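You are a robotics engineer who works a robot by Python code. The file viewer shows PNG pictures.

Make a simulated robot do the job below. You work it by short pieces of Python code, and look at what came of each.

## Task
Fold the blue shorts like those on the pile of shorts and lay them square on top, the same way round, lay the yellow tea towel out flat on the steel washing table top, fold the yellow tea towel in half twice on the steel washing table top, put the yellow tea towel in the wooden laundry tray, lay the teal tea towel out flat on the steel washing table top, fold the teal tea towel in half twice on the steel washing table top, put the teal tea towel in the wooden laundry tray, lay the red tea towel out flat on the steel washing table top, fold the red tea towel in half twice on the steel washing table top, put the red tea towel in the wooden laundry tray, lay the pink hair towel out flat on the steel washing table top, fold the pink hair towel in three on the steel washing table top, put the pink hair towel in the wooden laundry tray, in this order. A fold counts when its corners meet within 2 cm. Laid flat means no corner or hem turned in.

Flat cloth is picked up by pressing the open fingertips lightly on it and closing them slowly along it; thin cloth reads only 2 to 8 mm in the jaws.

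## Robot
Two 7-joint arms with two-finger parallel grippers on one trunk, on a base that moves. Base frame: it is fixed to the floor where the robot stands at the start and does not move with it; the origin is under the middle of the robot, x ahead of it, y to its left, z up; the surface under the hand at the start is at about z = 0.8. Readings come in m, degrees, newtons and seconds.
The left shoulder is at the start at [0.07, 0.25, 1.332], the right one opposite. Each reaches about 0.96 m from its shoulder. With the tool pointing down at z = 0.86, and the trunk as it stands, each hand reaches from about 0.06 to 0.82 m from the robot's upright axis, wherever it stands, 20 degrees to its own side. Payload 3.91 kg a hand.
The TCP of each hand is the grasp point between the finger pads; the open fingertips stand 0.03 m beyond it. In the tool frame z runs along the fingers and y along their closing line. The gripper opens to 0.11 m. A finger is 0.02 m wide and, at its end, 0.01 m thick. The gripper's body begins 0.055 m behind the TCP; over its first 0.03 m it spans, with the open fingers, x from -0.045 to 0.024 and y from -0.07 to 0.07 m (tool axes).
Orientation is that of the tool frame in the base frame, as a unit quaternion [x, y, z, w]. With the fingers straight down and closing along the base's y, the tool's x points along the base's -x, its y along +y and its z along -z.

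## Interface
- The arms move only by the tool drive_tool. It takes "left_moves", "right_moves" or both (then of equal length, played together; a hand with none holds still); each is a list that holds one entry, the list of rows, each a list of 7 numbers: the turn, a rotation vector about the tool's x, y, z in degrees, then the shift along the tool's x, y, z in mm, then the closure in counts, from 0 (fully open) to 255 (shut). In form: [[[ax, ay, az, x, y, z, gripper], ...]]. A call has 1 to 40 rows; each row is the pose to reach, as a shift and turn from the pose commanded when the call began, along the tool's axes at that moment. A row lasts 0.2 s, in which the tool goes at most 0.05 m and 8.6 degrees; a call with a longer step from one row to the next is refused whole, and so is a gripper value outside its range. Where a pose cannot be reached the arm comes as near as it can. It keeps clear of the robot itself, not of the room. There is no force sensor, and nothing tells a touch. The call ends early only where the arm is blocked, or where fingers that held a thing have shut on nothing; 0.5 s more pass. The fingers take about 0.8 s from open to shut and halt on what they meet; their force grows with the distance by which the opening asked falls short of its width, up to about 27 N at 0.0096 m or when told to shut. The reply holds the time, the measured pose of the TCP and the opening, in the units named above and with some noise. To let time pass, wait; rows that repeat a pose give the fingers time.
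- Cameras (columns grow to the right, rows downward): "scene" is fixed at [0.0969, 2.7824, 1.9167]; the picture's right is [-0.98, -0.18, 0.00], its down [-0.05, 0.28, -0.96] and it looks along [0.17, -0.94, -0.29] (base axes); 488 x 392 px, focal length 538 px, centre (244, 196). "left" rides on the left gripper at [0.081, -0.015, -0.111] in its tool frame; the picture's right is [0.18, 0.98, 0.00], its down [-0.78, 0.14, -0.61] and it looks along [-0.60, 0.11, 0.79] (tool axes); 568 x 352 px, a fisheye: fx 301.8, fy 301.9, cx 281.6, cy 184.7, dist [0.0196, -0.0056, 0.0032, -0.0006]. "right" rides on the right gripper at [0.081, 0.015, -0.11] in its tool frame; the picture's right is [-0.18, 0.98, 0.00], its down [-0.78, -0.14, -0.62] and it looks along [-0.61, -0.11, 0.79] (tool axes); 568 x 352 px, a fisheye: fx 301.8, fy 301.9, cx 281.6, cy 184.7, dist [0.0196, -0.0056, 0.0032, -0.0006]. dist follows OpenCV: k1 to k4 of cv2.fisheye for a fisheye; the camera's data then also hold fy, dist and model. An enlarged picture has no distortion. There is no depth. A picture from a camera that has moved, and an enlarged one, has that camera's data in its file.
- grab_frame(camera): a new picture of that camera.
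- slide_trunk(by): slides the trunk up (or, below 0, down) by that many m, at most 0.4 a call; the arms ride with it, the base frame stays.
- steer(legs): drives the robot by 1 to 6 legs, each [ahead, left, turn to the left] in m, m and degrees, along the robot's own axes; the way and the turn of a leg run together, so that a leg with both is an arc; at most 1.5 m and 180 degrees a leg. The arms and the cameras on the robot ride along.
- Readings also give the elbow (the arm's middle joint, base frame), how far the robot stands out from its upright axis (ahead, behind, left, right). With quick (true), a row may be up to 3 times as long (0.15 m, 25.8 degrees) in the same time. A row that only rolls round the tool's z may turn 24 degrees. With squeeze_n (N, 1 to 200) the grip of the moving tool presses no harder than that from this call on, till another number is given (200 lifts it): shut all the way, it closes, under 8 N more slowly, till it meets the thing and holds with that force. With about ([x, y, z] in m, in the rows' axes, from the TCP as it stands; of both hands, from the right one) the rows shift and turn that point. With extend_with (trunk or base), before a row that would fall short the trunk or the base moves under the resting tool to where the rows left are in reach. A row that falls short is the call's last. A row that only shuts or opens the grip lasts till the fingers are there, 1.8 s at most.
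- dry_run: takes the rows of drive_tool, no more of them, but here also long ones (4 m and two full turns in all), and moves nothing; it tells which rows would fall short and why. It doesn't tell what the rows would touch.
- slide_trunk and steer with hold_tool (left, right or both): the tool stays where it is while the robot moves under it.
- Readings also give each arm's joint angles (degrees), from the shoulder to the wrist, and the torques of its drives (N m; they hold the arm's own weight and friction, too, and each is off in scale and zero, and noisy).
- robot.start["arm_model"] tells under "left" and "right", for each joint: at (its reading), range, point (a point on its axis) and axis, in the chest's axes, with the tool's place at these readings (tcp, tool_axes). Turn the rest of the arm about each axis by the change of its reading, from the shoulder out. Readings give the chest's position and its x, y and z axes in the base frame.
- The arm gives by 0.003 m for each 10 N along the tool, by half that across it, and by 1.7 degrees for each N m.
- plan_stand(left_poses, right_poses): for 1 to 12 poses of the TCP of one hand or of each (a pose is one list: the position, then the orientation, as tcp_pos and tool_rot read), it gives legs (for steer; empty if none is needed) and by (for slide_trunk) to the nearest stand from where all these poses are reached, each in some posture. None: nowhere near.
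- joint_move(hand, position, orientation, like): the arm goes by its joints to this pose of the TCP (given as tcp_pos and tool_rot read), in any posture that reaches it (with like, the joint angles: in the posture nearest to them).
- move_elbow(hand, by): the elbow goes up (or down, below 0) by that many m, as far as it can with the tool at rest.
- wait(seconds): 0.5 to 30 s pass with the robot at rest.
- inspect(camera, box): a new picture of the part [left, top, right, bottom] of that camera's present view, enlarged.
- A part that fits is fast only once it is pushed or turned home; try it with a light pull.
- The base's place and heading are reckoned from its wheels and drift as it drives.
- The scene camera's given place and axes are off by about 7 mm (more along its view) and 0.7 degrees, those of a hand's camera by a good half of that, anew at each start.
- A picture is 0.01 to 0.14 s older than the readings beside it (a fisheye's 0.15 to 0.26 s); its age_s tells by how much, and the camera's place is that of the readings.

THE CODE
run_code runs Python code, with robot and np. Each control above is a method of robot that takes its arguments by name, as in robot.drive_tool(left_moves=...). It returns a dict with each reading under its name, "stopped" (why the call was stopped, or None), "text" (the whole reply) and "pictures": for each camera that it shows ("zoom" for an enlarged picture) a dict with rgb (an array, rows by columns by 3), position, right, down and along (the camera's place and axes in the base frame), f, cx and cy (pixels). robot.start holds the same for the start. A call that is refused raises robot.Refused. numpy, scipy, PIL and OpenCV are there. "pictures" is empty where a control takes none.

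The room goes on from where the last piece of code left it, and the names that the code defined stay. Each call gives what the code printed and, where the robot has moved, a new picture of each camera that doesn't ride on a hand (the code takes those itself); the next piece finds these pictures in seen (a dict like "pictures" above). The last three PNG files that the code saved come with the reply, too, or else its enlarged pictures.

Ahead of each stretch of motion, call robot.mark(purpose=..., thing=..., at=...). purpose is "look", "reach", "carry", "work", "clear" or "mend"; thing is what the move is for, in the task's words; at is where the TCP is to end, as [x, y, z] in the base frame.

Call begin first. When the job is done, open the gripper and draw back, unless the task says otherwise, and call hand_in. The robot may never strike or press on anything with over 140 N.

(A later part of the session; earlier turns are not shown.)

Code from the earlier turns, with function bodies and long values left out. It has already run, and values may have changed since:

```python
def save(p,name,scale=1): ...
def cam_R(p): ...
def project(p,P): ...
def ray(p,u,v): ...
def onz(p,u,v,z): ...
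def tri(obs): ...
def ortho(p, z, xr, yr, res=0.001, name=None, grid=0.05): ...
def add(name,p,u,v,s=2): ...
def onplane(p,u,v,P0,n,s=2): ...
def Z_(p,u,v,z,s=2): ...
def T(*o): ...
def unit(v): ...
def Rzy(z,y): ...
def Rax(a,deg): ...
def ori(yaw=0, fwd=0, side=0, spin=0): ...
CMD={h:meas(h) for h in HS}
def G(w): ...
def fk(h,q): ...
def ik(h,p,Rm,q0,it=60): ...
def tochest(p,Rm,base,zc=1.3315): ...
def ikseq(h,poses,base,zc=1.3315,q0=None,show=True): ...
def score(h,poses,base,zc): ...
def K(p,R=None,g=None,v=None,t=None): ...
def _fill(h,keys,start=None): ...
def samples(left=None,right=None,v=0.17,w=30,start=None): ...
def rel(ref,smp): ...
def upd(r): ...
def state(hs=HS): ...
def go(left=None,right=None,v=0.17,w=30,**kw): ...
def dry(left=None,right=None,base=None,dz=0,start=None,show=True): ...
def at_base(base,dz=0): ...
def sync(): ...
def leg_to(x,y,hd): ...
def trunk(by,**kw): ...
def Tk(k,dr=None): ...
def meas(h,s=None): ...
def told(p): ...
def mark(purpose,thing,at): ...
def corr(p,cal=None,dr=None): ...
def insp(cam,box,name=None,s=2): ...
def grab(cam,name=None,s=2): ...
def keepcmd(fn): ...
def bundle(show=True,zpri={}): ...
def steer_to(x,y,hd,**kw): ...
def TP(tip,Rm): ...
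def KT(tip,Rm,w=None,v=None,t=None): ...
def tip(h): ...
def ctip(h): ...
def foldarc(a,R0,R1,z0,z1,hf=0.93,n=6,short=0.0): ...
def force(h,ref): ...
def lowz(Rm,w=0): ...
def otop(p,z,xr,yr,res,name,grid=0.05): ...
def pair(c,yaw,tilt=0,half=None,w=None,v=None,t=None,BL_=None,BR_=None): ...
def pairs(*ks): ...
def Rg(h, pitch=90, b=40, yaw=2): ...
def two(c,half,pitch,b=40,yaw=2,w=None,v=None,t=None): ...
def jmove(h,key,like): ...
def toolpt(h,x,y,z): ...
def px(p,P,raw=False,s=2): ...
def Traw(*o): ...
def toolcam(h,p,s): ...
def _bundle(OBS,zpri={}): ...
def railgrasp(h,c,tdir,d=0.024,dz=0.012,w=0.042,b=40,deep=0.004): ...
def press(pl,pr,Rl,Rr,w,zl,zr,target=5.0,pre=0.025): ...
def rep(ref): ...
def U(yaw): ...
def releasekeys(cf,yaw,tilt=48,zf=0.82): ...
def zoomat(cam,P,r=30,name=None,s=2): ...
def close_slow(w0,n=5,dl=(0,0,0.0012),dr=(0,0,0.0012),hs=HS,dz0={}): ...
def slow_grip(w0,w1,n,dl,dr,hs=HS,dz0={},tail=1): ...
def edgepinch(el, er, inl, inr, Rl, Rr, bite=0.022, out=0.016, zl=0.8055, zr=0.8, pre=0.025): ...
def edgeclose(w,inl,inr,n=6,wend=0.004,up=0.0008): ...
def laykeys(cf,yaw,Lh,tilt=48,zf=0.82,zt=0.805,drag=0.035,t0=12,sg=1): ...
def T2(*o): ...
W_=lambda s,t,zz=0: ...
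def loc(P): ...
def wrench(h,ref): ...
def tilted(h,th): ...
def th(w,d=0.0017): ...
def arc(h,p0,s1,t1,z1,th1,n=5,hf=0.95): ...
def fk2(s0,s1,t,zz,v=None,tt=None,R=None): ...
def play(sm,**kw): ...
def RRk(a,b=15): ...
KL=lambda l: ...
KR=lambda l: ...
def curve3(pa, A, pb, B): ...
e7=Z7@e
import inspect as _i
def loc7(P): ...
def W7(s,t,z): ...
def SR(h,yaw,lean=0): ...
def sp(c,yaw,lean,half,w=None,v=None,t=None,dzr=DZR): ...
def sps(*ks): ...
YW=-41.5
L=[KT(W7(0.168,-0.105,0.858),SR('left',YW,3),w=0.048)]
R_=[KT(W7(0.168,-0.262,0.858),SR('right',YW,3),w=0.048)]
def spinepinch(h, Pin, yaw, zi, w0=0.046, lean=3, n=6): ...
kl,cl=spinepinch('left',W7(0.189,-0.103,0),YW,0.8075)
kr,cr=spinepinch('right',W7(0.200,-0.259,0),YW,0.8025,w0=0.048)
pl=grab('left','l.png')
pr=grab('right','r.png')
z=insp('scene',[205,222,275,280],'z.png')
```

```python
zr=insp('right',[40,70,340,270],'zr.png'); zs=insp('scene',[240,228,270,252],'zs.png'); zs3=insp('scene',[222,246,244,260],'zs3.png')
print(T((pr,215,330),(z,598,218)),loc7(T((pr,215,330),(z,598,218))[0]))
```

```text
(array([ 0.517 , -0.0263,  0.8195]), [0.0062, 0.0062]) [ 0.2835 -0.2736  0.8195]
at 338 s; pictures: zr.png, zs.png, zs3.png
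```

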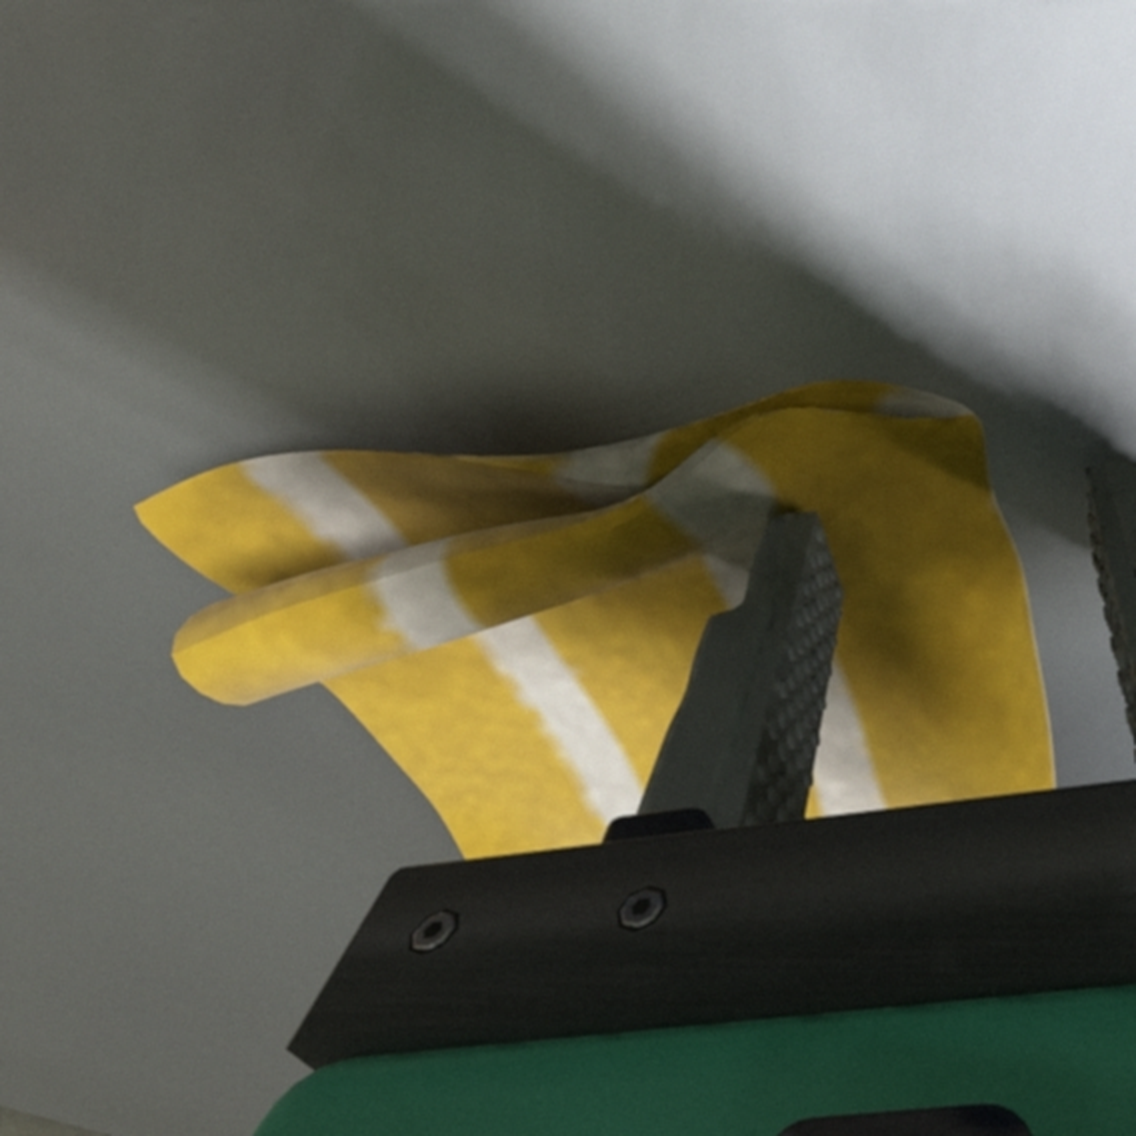

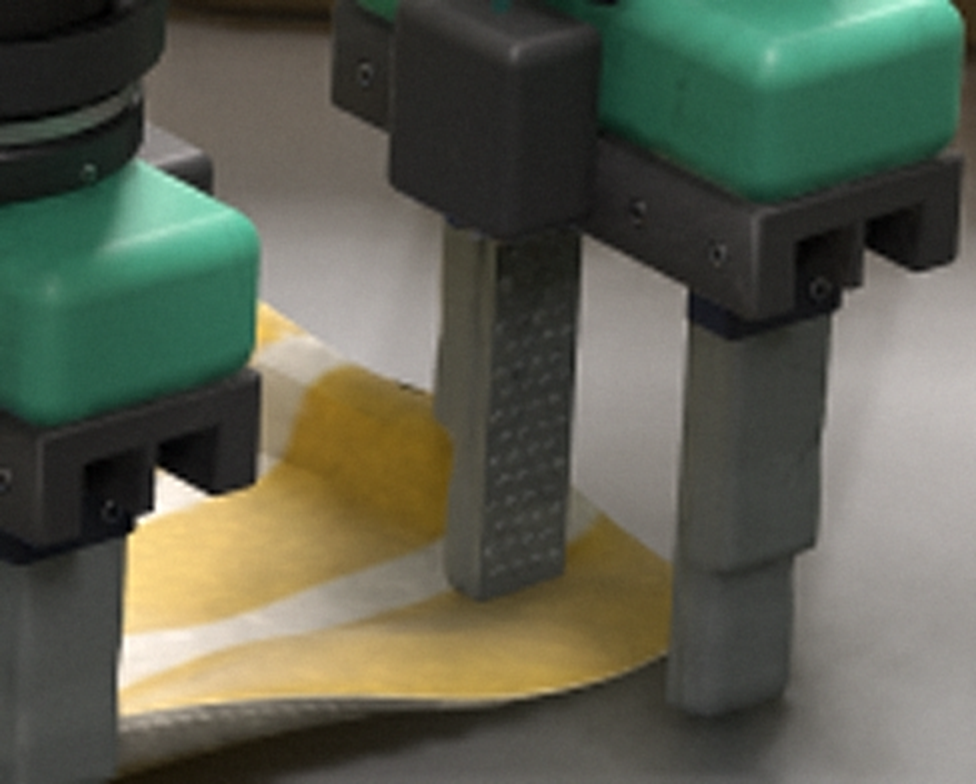

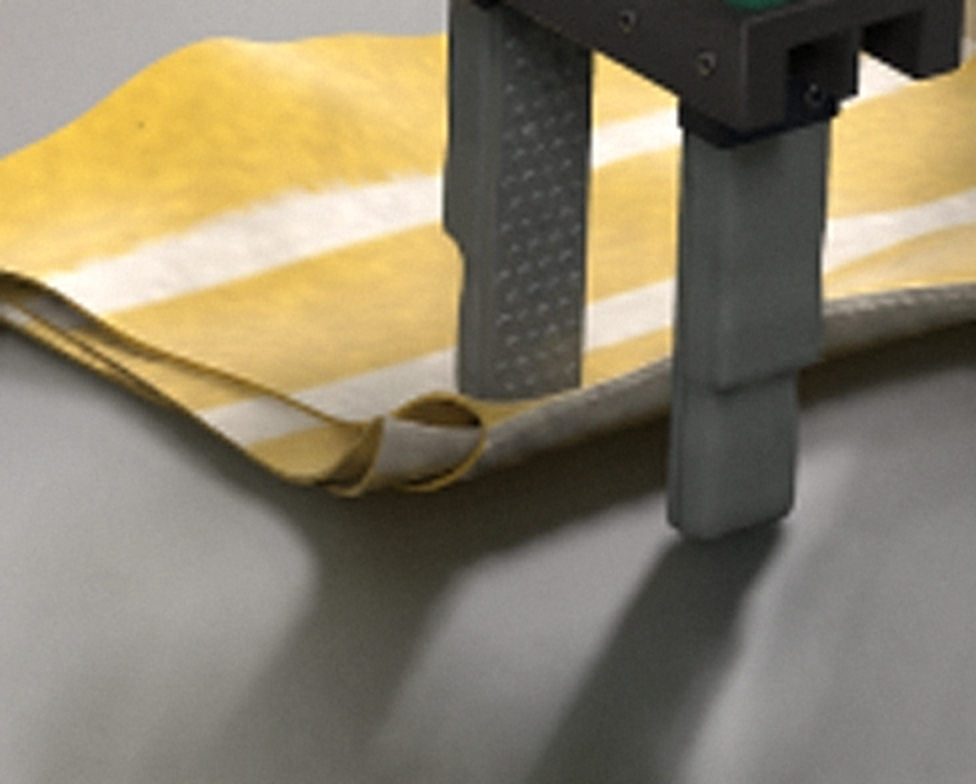

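```python
r=go(cl,cr); state()
pl=grab('left','l.png'); pr=grab('right','r.png'); z=insp('scene',[205,222,275,280],'z.png')
```

```text
left p [0.5566 0.1667 0.839 ] dev mm [ 0.4 -0.1  0.4] rot 0.6 w 0.0066 q [  88.   27. -121.   90.   86.  -55.  -68.] elb [0.39 0.44 1.23]
right p [0.4598 0.0439 0.8341] dev mm [-1.3  1.2  0.5] rot 0.3 w 0.0 q [ 68.  16. -98.  96.  65. -80.  39.] elb [ 0.42 -0.32  1.1 ]
t 339.8 chest [-0.0188, 0.0073, 1.2516] base [-0.025, 0.0061, 1.7]
at 340 s; pictures: scene, l.png, r.png, z.png
```

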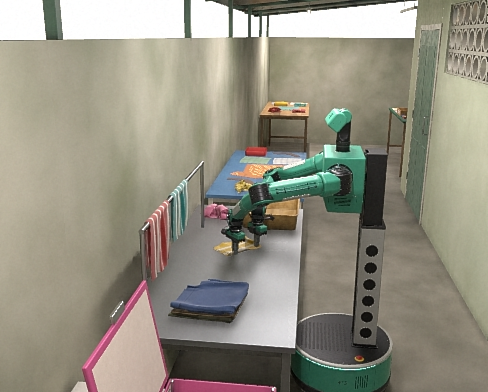

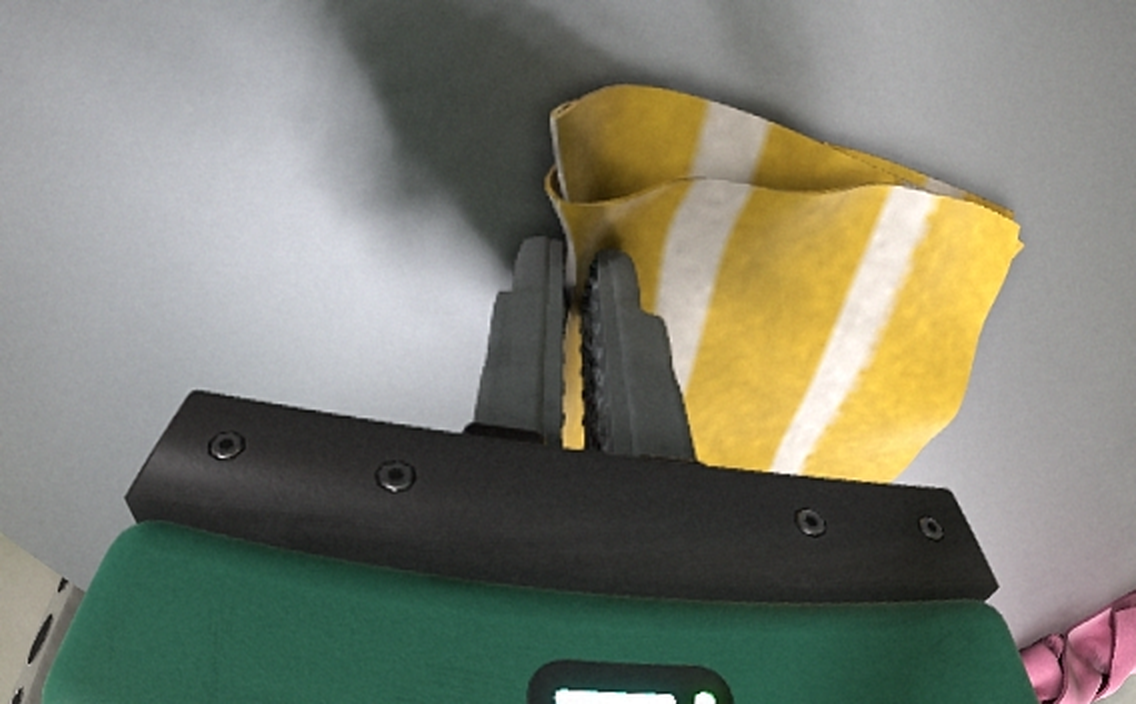

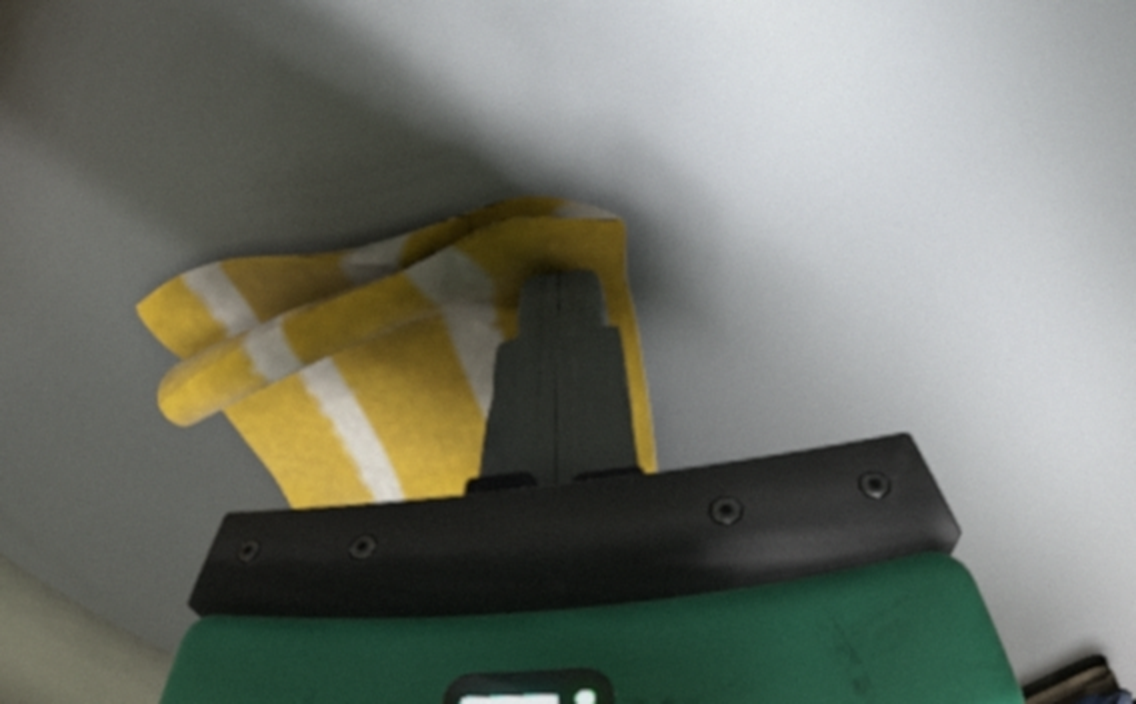

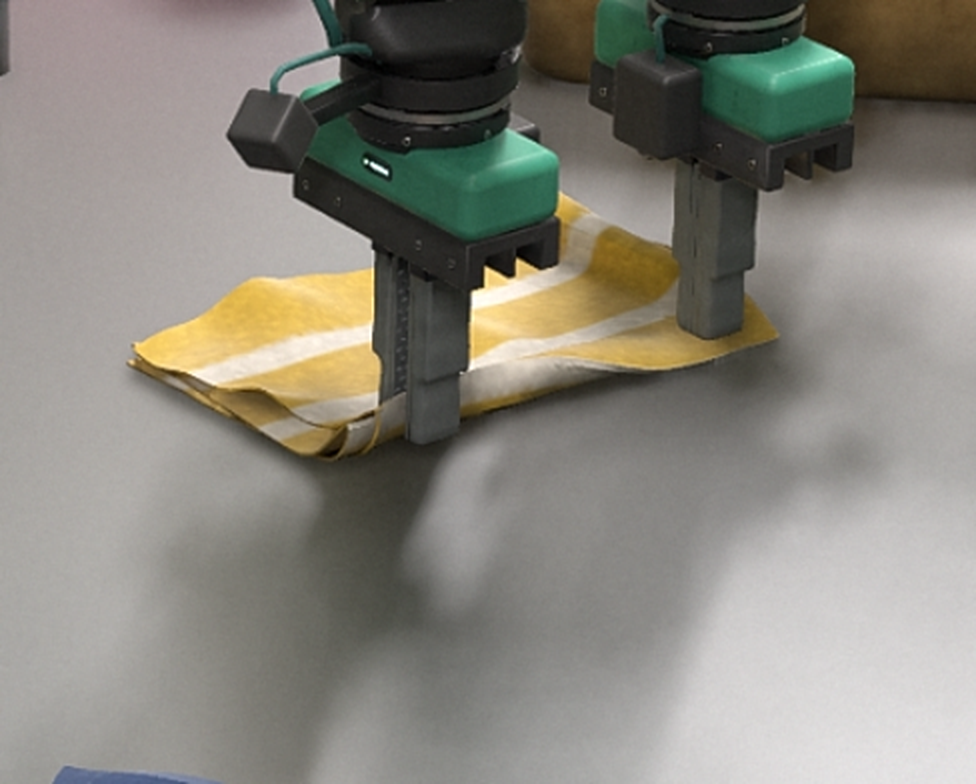

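```python
mark('mend','yellow tea towel',W7(0.18,-0.25,0.875))
tr=ctip('right'); Rr=CMD['right'][1]
R_=[KT(tr+[0,0,0.012],Rr,w=0.0,t=0.4),KT(W7(0.185,-0.25,0.848),Rr,w=0.05,t=0.8)]
r=go(None,R_); state()
pl=grab('left','l.png'); pr=grab('right','r.png'); z=insp('scene',[205,222,275,280],'z.png')
```

```text
left p [0.5563 0.1669 0.8392] dev mm [0.1 0.1 0.6] rot 0.6 w 0.0066 q [  88.   27. -121.   90.   86.  -55.  -68.] elb [0.39 0.44 1.23]
right p [0.4568 0.0579 0.8779] dev mm [-1.   0.2 -0.1] rot 0.3 w 0.0499 q [ 71.  14. -96.  99.  68. -85.  41.] elb [ 0.43 -0.31  1.12]
t 341.9 chest [-0.0183, 0.0074, 1.2517] base [-0.025, 0.0061, 1.7]
at 342 s; pictures: scene, l.png, r.png, z.png
```

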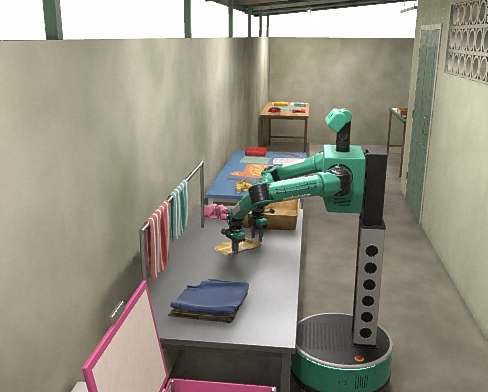

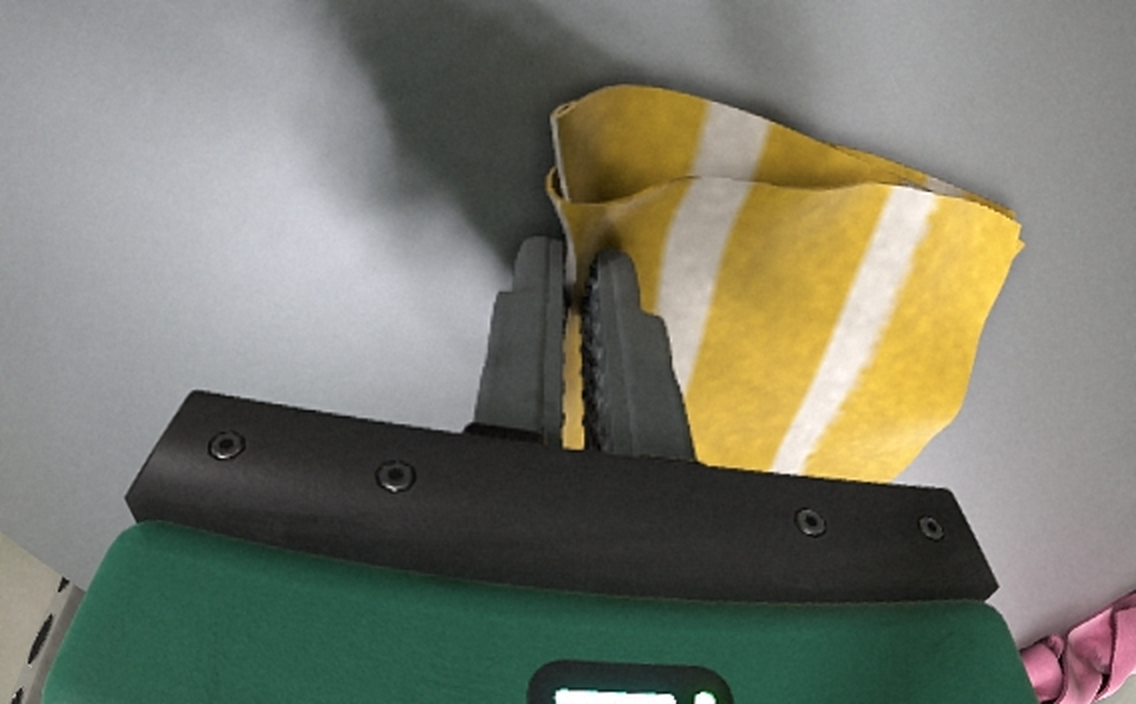

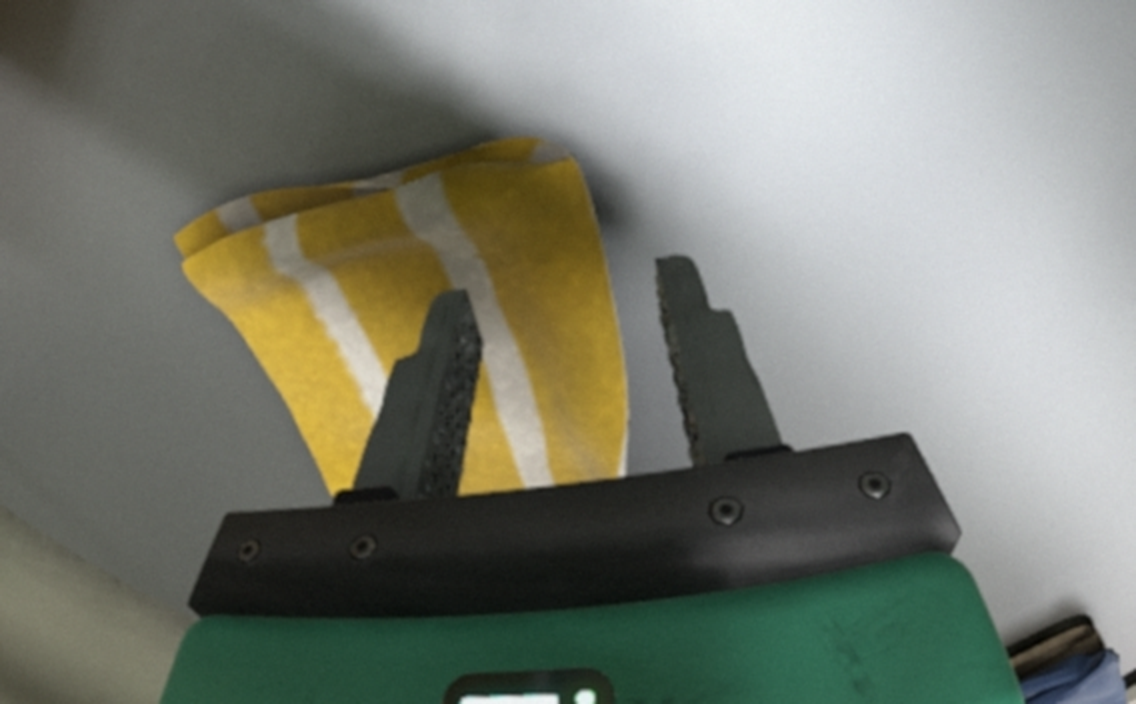

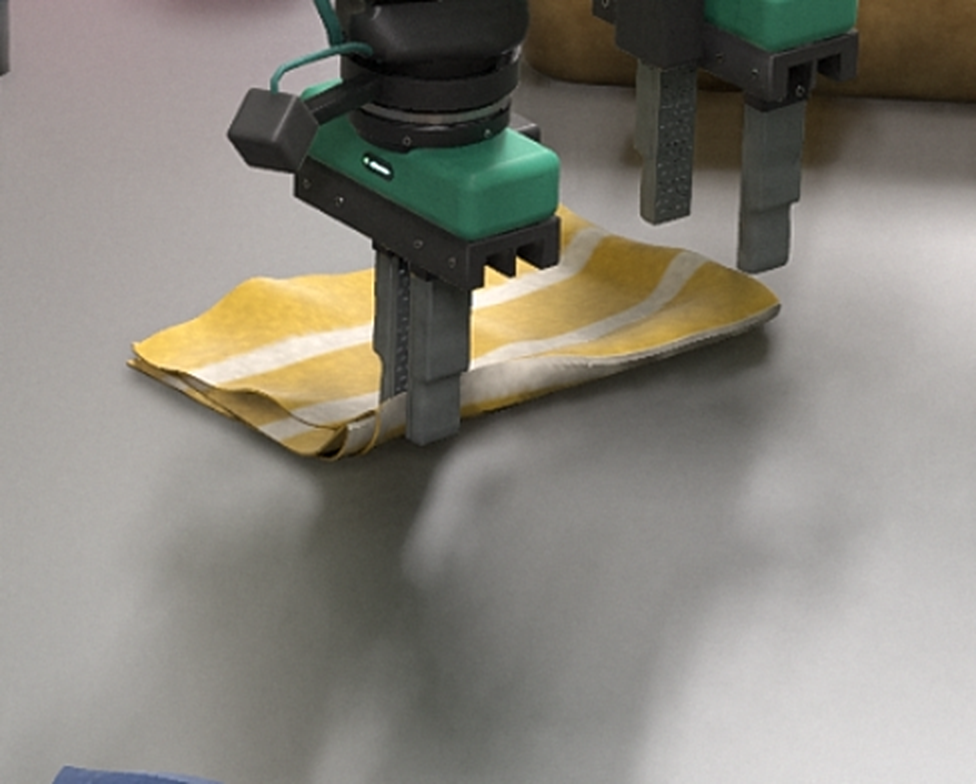

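```python
tl=ctip('left'); Rl=CMD['left'][1]
mark('mend','yellow tea towel',W7(0.13,-0.25,0.85))
L=[KT(tl+[0,0,0.035]+e7*0.008,SR('left',YW,8),t=1.2)]
R_=[KT(W7(0.145,-0.252,0.838),SR('right',YW,28),w=0.044,t=1.2)]
r=dry(L,R_); print(r['text'][:200])
r=go(L,R_); state()
pl=grab('left','l.png'); pr=grab('right','r.png'); z=insp('scene',[205,222,275,280],'z.png')
```

```text
6 rows: every row is in reach
every row is in reach
left p [0.5601 0.1632 0.8733] dev mm [-0.2 -0.1 -0. ] rot 0.4 w 0.0062 q [  91.   30. -120.   95.   84.  -53.  -66.] elb [0.39 0.45 1.25]
right p [0.4161 0.0914 0.8643] dev mm [-1.   0.4 -0.2] rot 0.3 w 0.0441 q [  73.   -0. -107.   98.   55. -100.   58.] elb [ 0.44 -0.21  1.13]
t 343.6 chest [-0.018, 0.0082, 1.2505] base [-0.025, 0.0061, 1.7]
at 345 s; pictures: scene, l.png, r.png, z.png
```

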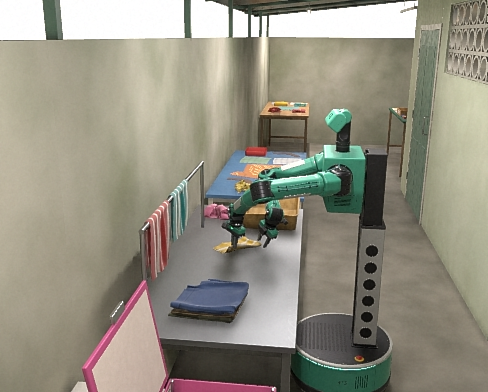

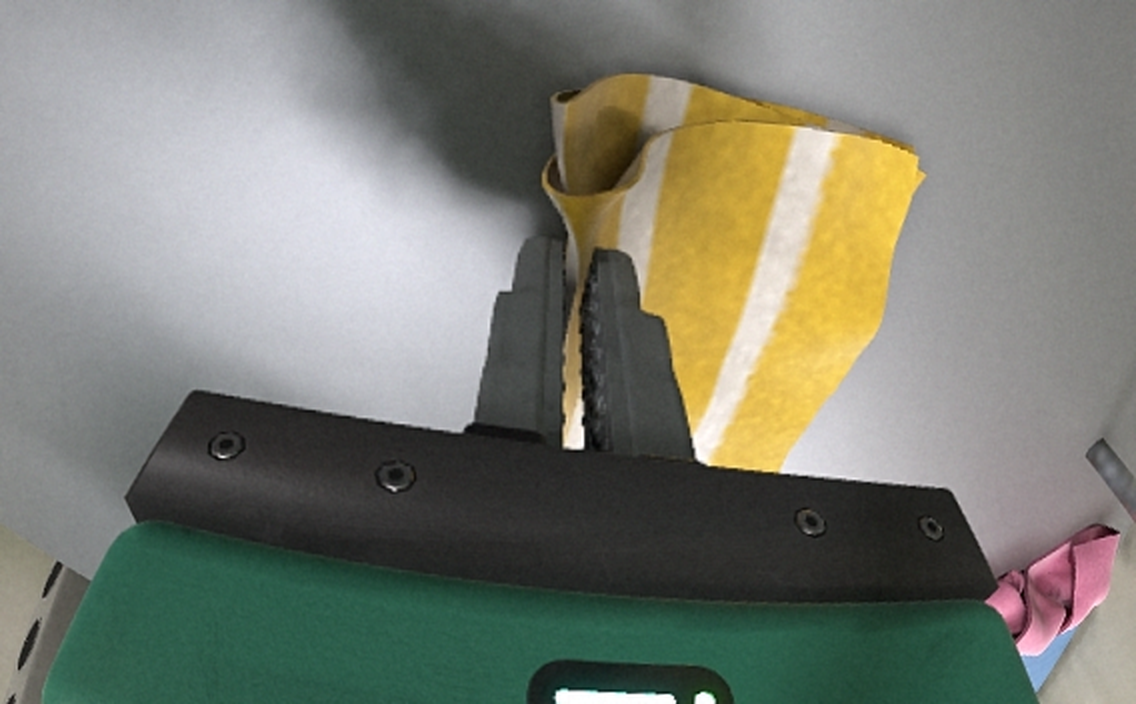

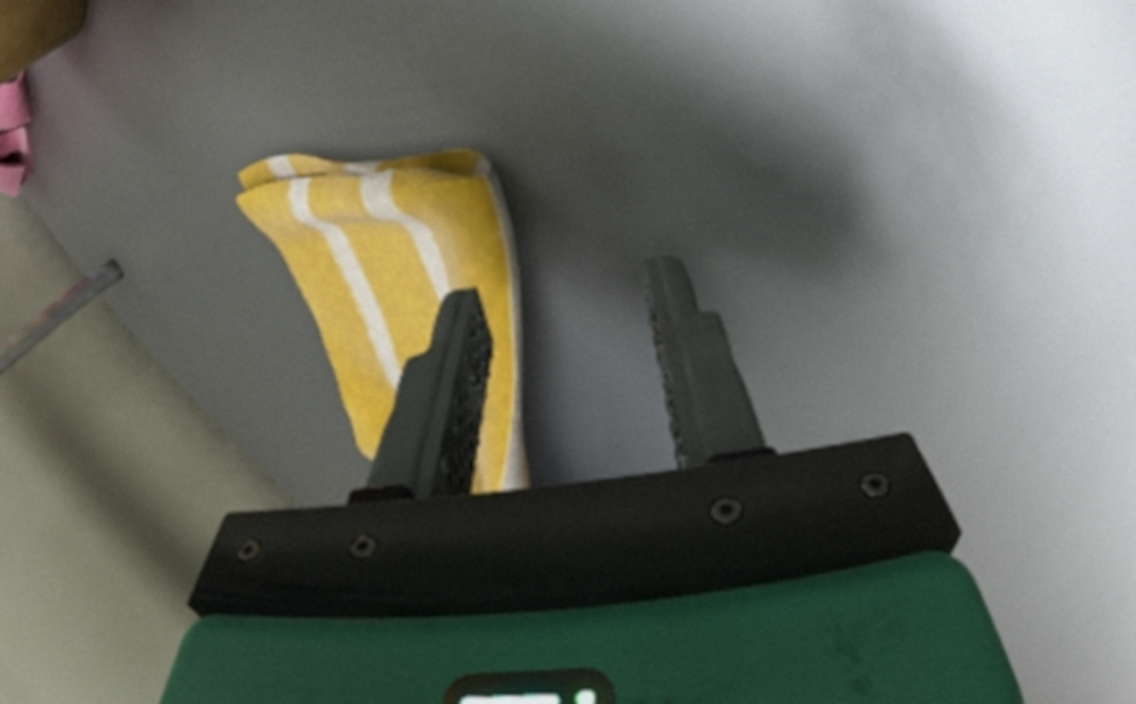

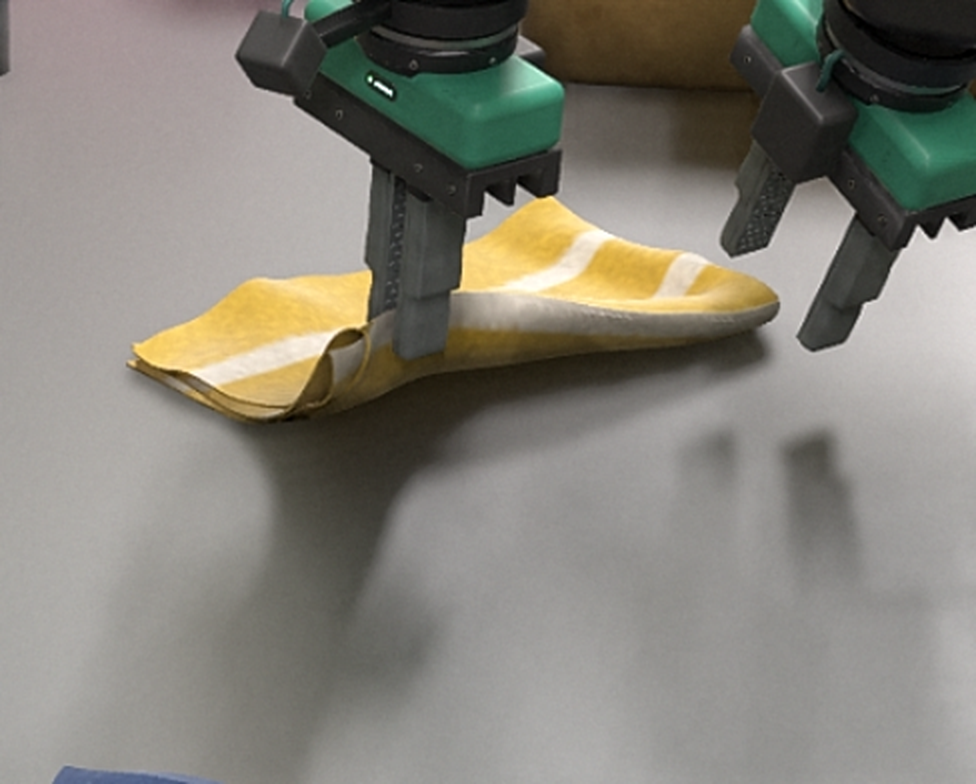

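```python
def cross(p1,pts1,p2,pts2,n=60):
    pts2=np.array(pts2,float); s=np.linspace(0,len(pts2)-1,n)
    q=np.c_[np.interp(s,range(len(pts2)),pts2[:,0]),np.interp(s,range(len(pts2)),pts2[:,1])]
    out=[]
    for a in pts1:
        best=min((T((p1,*a),(p2,*b)) for b in q),key=lambda r:r[1][0]); out.append(best)
    return out
for P,er in cross(pr,[(490,178),(503,205),(512,250),(517,300),(518,380)],z,[(779,304),(765,308),(740,312),(700,312),(650,310),(600,305),(540,298)]):
    print(np.round(loc7(P),4),er)
```

```text
[ 0.1784 -0.2787  0.8159] [0.0018, 0.0018]
[ 0.1717 -0.272   0.8203] [0.001, 0.001]
[ 0.1693 -0.2585  0.823 ] [0.0001, 0.0001]
[ 0.1702 -0.2416  0.8258] [0.0001, 0.0001]
[ 0.1734 -0.2128  0.8327] [0.0001, 0.0001]
at 345 s; pictures: none, as the robot has not moved
```

```python
ln=40; Rm=SR('right',YW,ln); sn,cs=np.sin(np.radians(ln)),np.cos(np.radians(ln)); tt=-0.245
def outer(s,zo,w): return W7(s+w/2*cs,tt,zo+w/2*sn)
zo=0.8015+0.0065+0.001
R_=[KT(outer(0.150,zo+0.003,0.034),Rm,w=0.034,t=0.6),KT(outer(0.187,zo,0.032),Rm,w=0.032,t=0.6)]
R_+=[KT(outer(0.187,zo,w),Rm,w=w,t=0.2) for w in (0.024,0.016,0.008)]+[KT(outer(0.187,zo+0.001,0.005),Rm,w=0,t=0.2),KT(outer(0.187,zo+0.002,0.005),Rm,w=0,t=0.4)]
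r=dry(None,R_); print(r['text'][:300])
if 'every row' in r['text']:
    mark('reach','yellow tea towel',outer(0.187,zo,0.005)+[0,0,0.02])
    r=go(None,R_); state()
pl=grab('left','l.png'); pr=grab('right','r.png'); z=insp('scene',[205,222,275,280],'z.png')
```

```text
12 rows: every row is in reach
every row is in reach
left p [0.5601 0.1633 0.873 ] dev mm [-0.2  0.  -0.3] rot 0.4 w 0.0062 q [  91.   30. -120.   95.   84.  -53.  -66.] elb [0.39 0.45 1.25]
right p [0.4497 0.0712 0.8356] dev mm [-1.   0.6  0. ] rot 0.4 w 0.0039 q [  73.   -3. -115.   92.   50. -102.   58.] elb [ 0.43 -0.19  1.13]
t 347.5 chest [-0.0181, 0.0078, 1.2523] base [-0.025, 0.0061, 1.7]
at 348 s; pictures: scene, l.png, r.png, z.png
```

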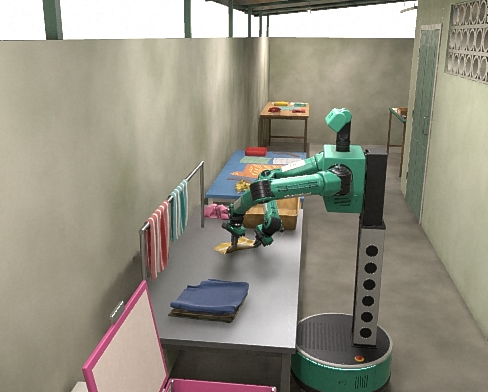

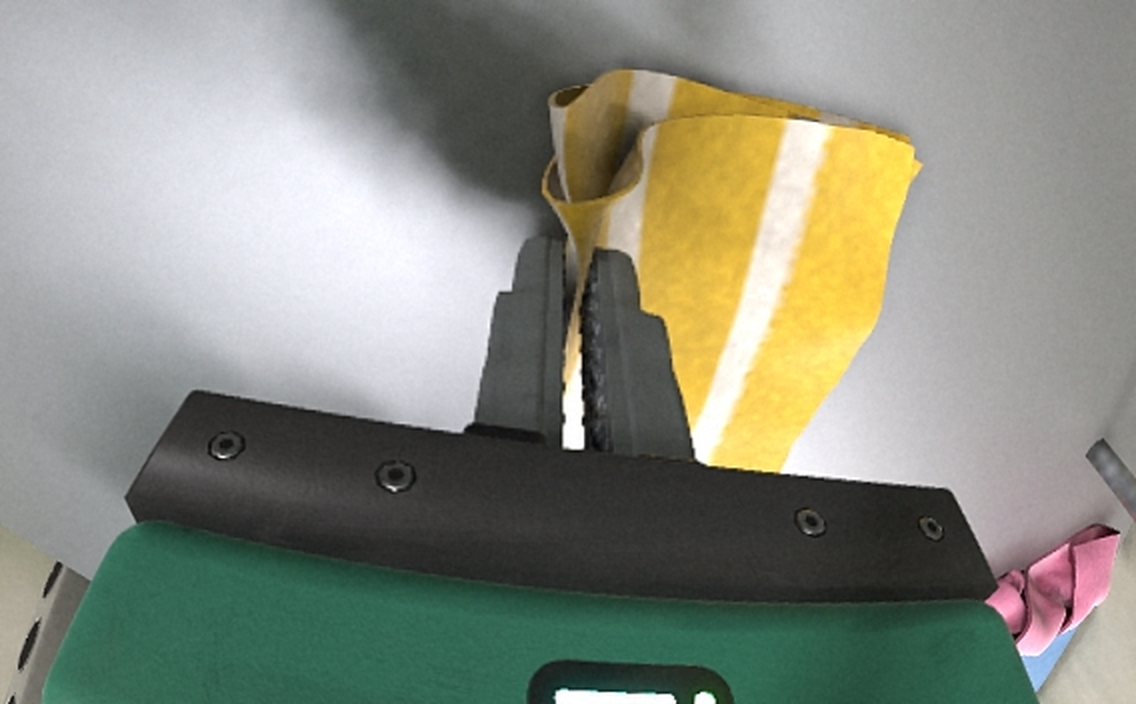

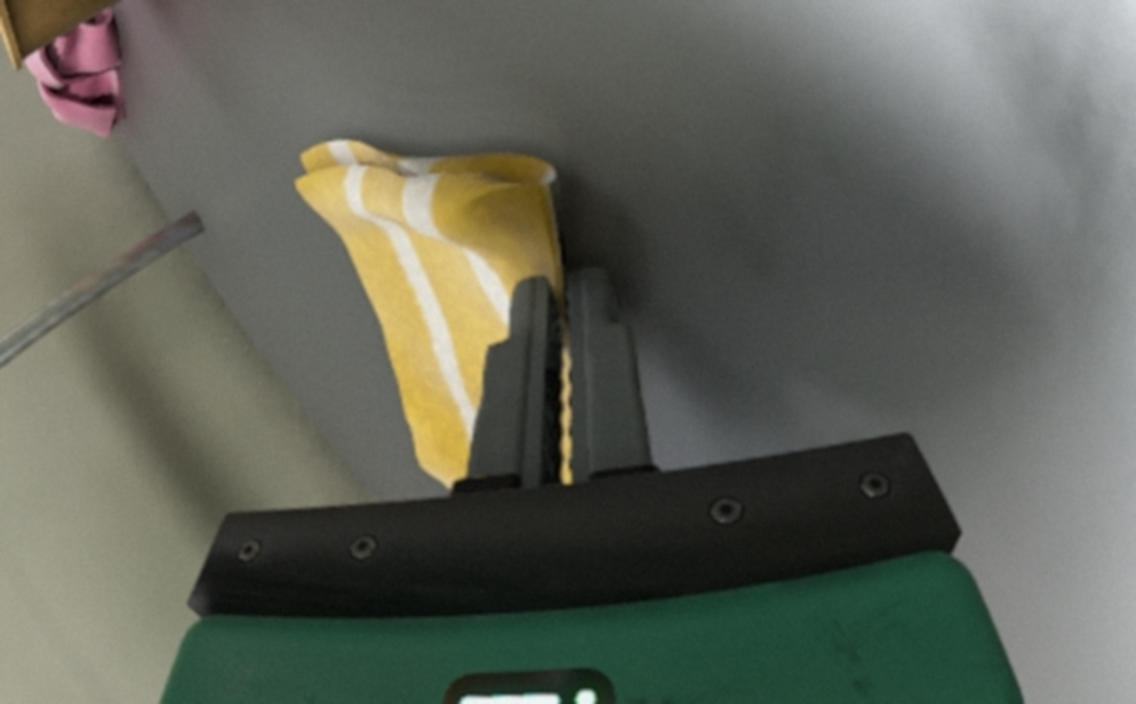

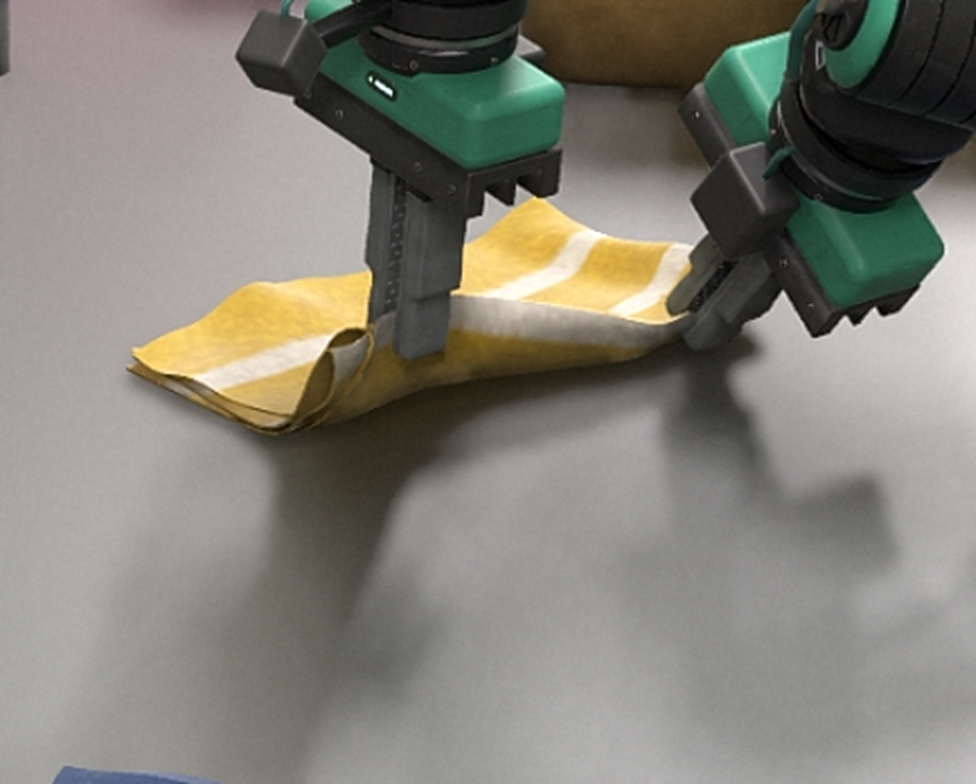

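```python
HF=0.0695; DZ=0.005
def sp(c,yaw,lean,half=None,w=None,v=None,t=None,dzr=None,leanr=None):
    half=HF if half is None else half; dzr=DZ if dzr is None else dzr
    c=np.array(c,float); d=U(yaw+90)*half
    return (KT(c+d,SR('left',yaw,lean),w=w,v=v,t=t),KT(c-d+[0,0,dzr],SR('right',yaw,lean if leanr is None else leanr),w=w,v=v,t=t))
ks=[sp(W7(0.202,-0.174,0.862),YW,10,leanr=25,dzr=-0.003,t=0.8),sp(W7(0.235,-0.174,0.92),YW,10,leanr=14,t=0.6),sp(W7(0.27,-0.174,0.985),YW+3,8,t=0.6),sp([0.54,-0.05,1.06],-18,8),sp([0.52,-0.13,1.085],1,8)]
r=dry(*sps(*ks)); print(r['text'][:400])
ks2=[sp([0.52,-0.416,1.085],1,8),sp([0.57,-0.44,1.05],2,10),sp([0.56,-0.44,0.95],2,20),sp([0.44,-0.44,0.825],2,38)]
st={h:(k[0],k[1],255) for h,k in zip(('left','right'),ks2[0])}
print(ks2[0][0])
```

```text
18 rows: every row is in reach
every row is in reach
Traceback (most recent call last):
  File "code179", line 9, in <module>
    st={h:(k[0],k[1],255) for h,k in zip(('left','right'),ks2[0])}
           ~^^^
KeyError: 0
at 348 s; pictures: scene
```

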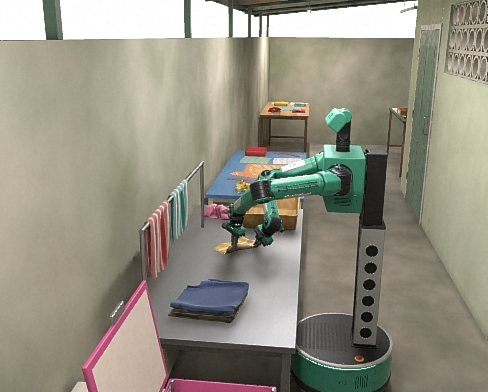

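```python
mark('carry','yellow tea towel',[0.52,-0.06,1.115])
r=go(*sps(*ks)); state()
pl=grab('left','l.png'); pr=grab('right','r.png'); z=insp('scene',[200,170,300,250],'z.png')
```

```text
left p [ 0.5152 -0.0602  1.1154] dev mm [0.6 0.4 0.7] rot 0.4 w 0.0062 q [ 113.    4. -108.   92.  105.  -72.   -8.] elb [0.41 0.28 1.4 ]
right p [ 0.5157 -0.1999  1.1189] dev mm [-1.3 -0.3 -0.8] rot 0.4 w 0.0031 q [ 92.  52. -84. 116.  87. -93. -24.] elb [ 0.33 -0.54  1.26]
t 352.2 chest [-0.0177, 0.0059, 1.252] base [-0.025, 0.0061, 1.7]
at 354 s; pictures: scene, l.png, r.png, z.png
```

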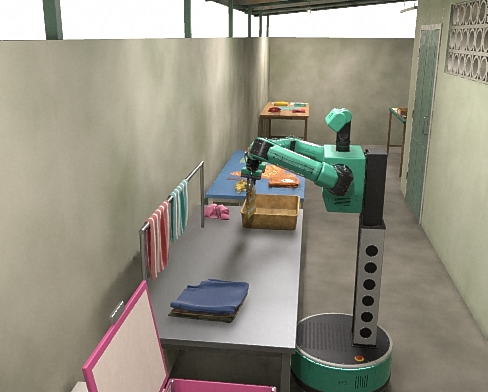

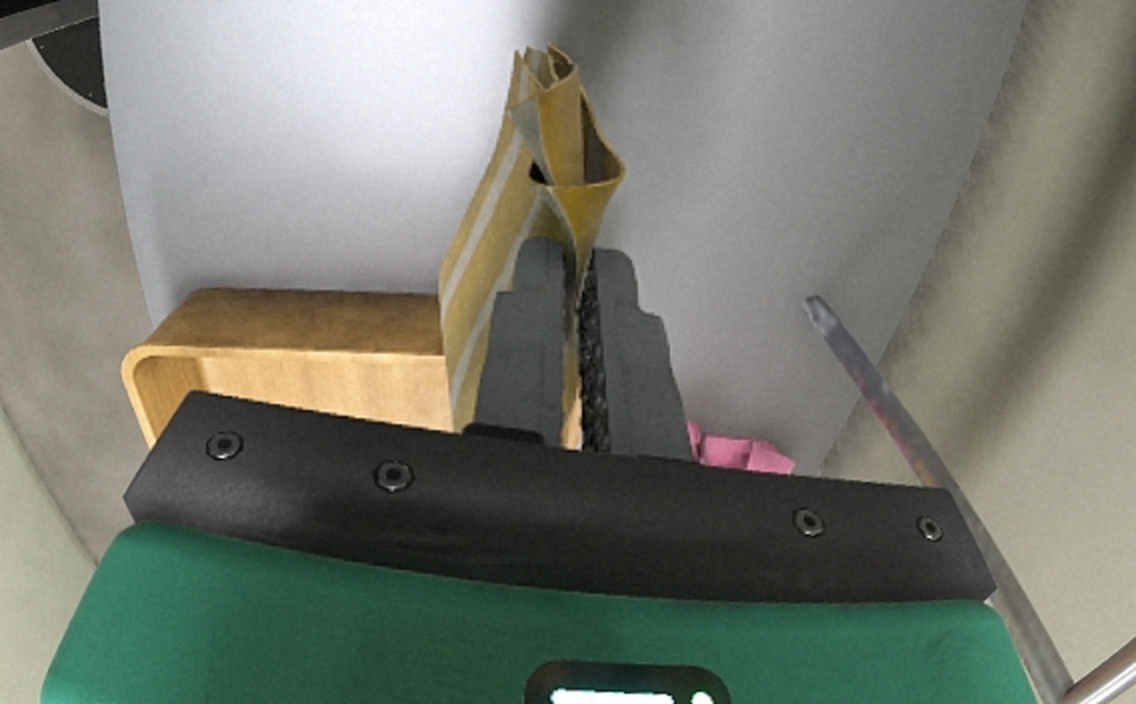

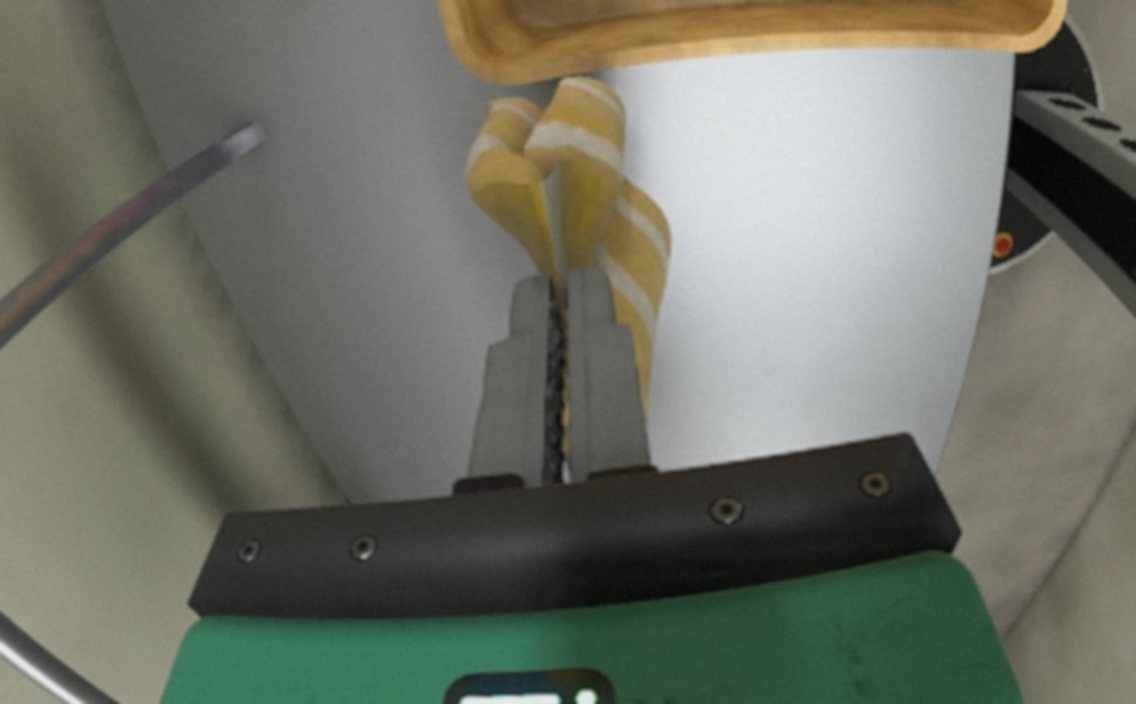

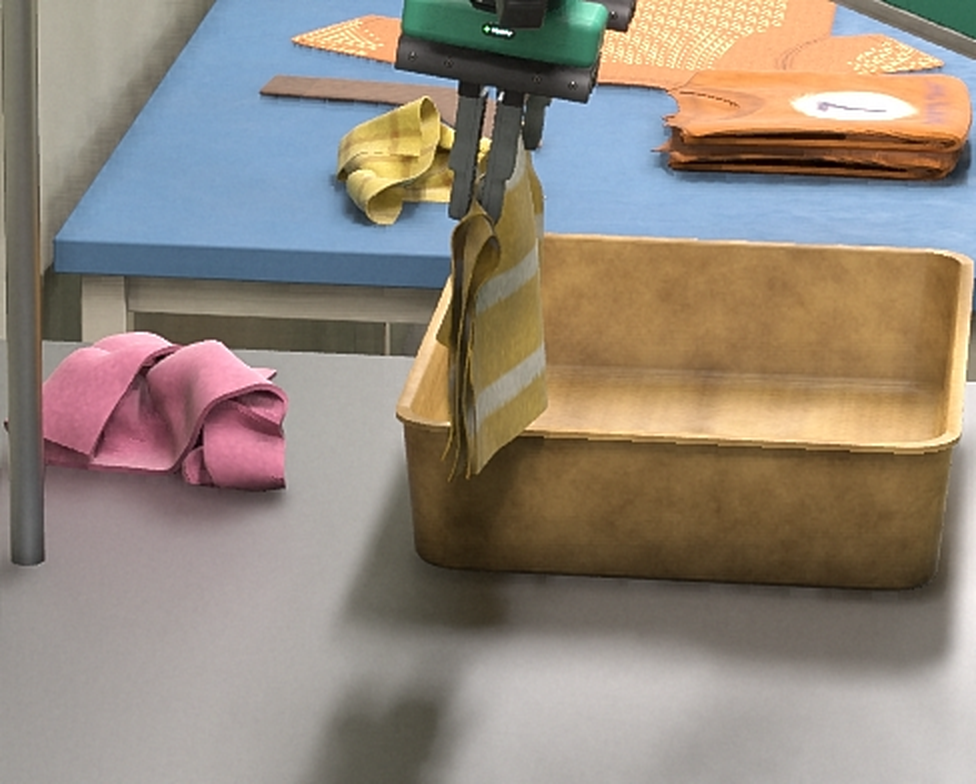

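```python
zl=insp('left',[235,5,305,75],'zl.png'); zs=insp('scene',[238,208,256,222],'zs.png')
b=(-0.025,-0.28,1.7)
ks2=[sp([0.57,-0.44,1.05],2,10),sp([0.56,-0.44,0.95],2,20),sp([0.44,-0.44,0.825],2,42)]
r=dry(*sps(*ks2),base=b,start=at_base(b)); print(r['text'][:500])
```

```text
11 rows: every row is in reach
every row is in reach
at 354 s; pictures: scene, zl.png, zs.png
```

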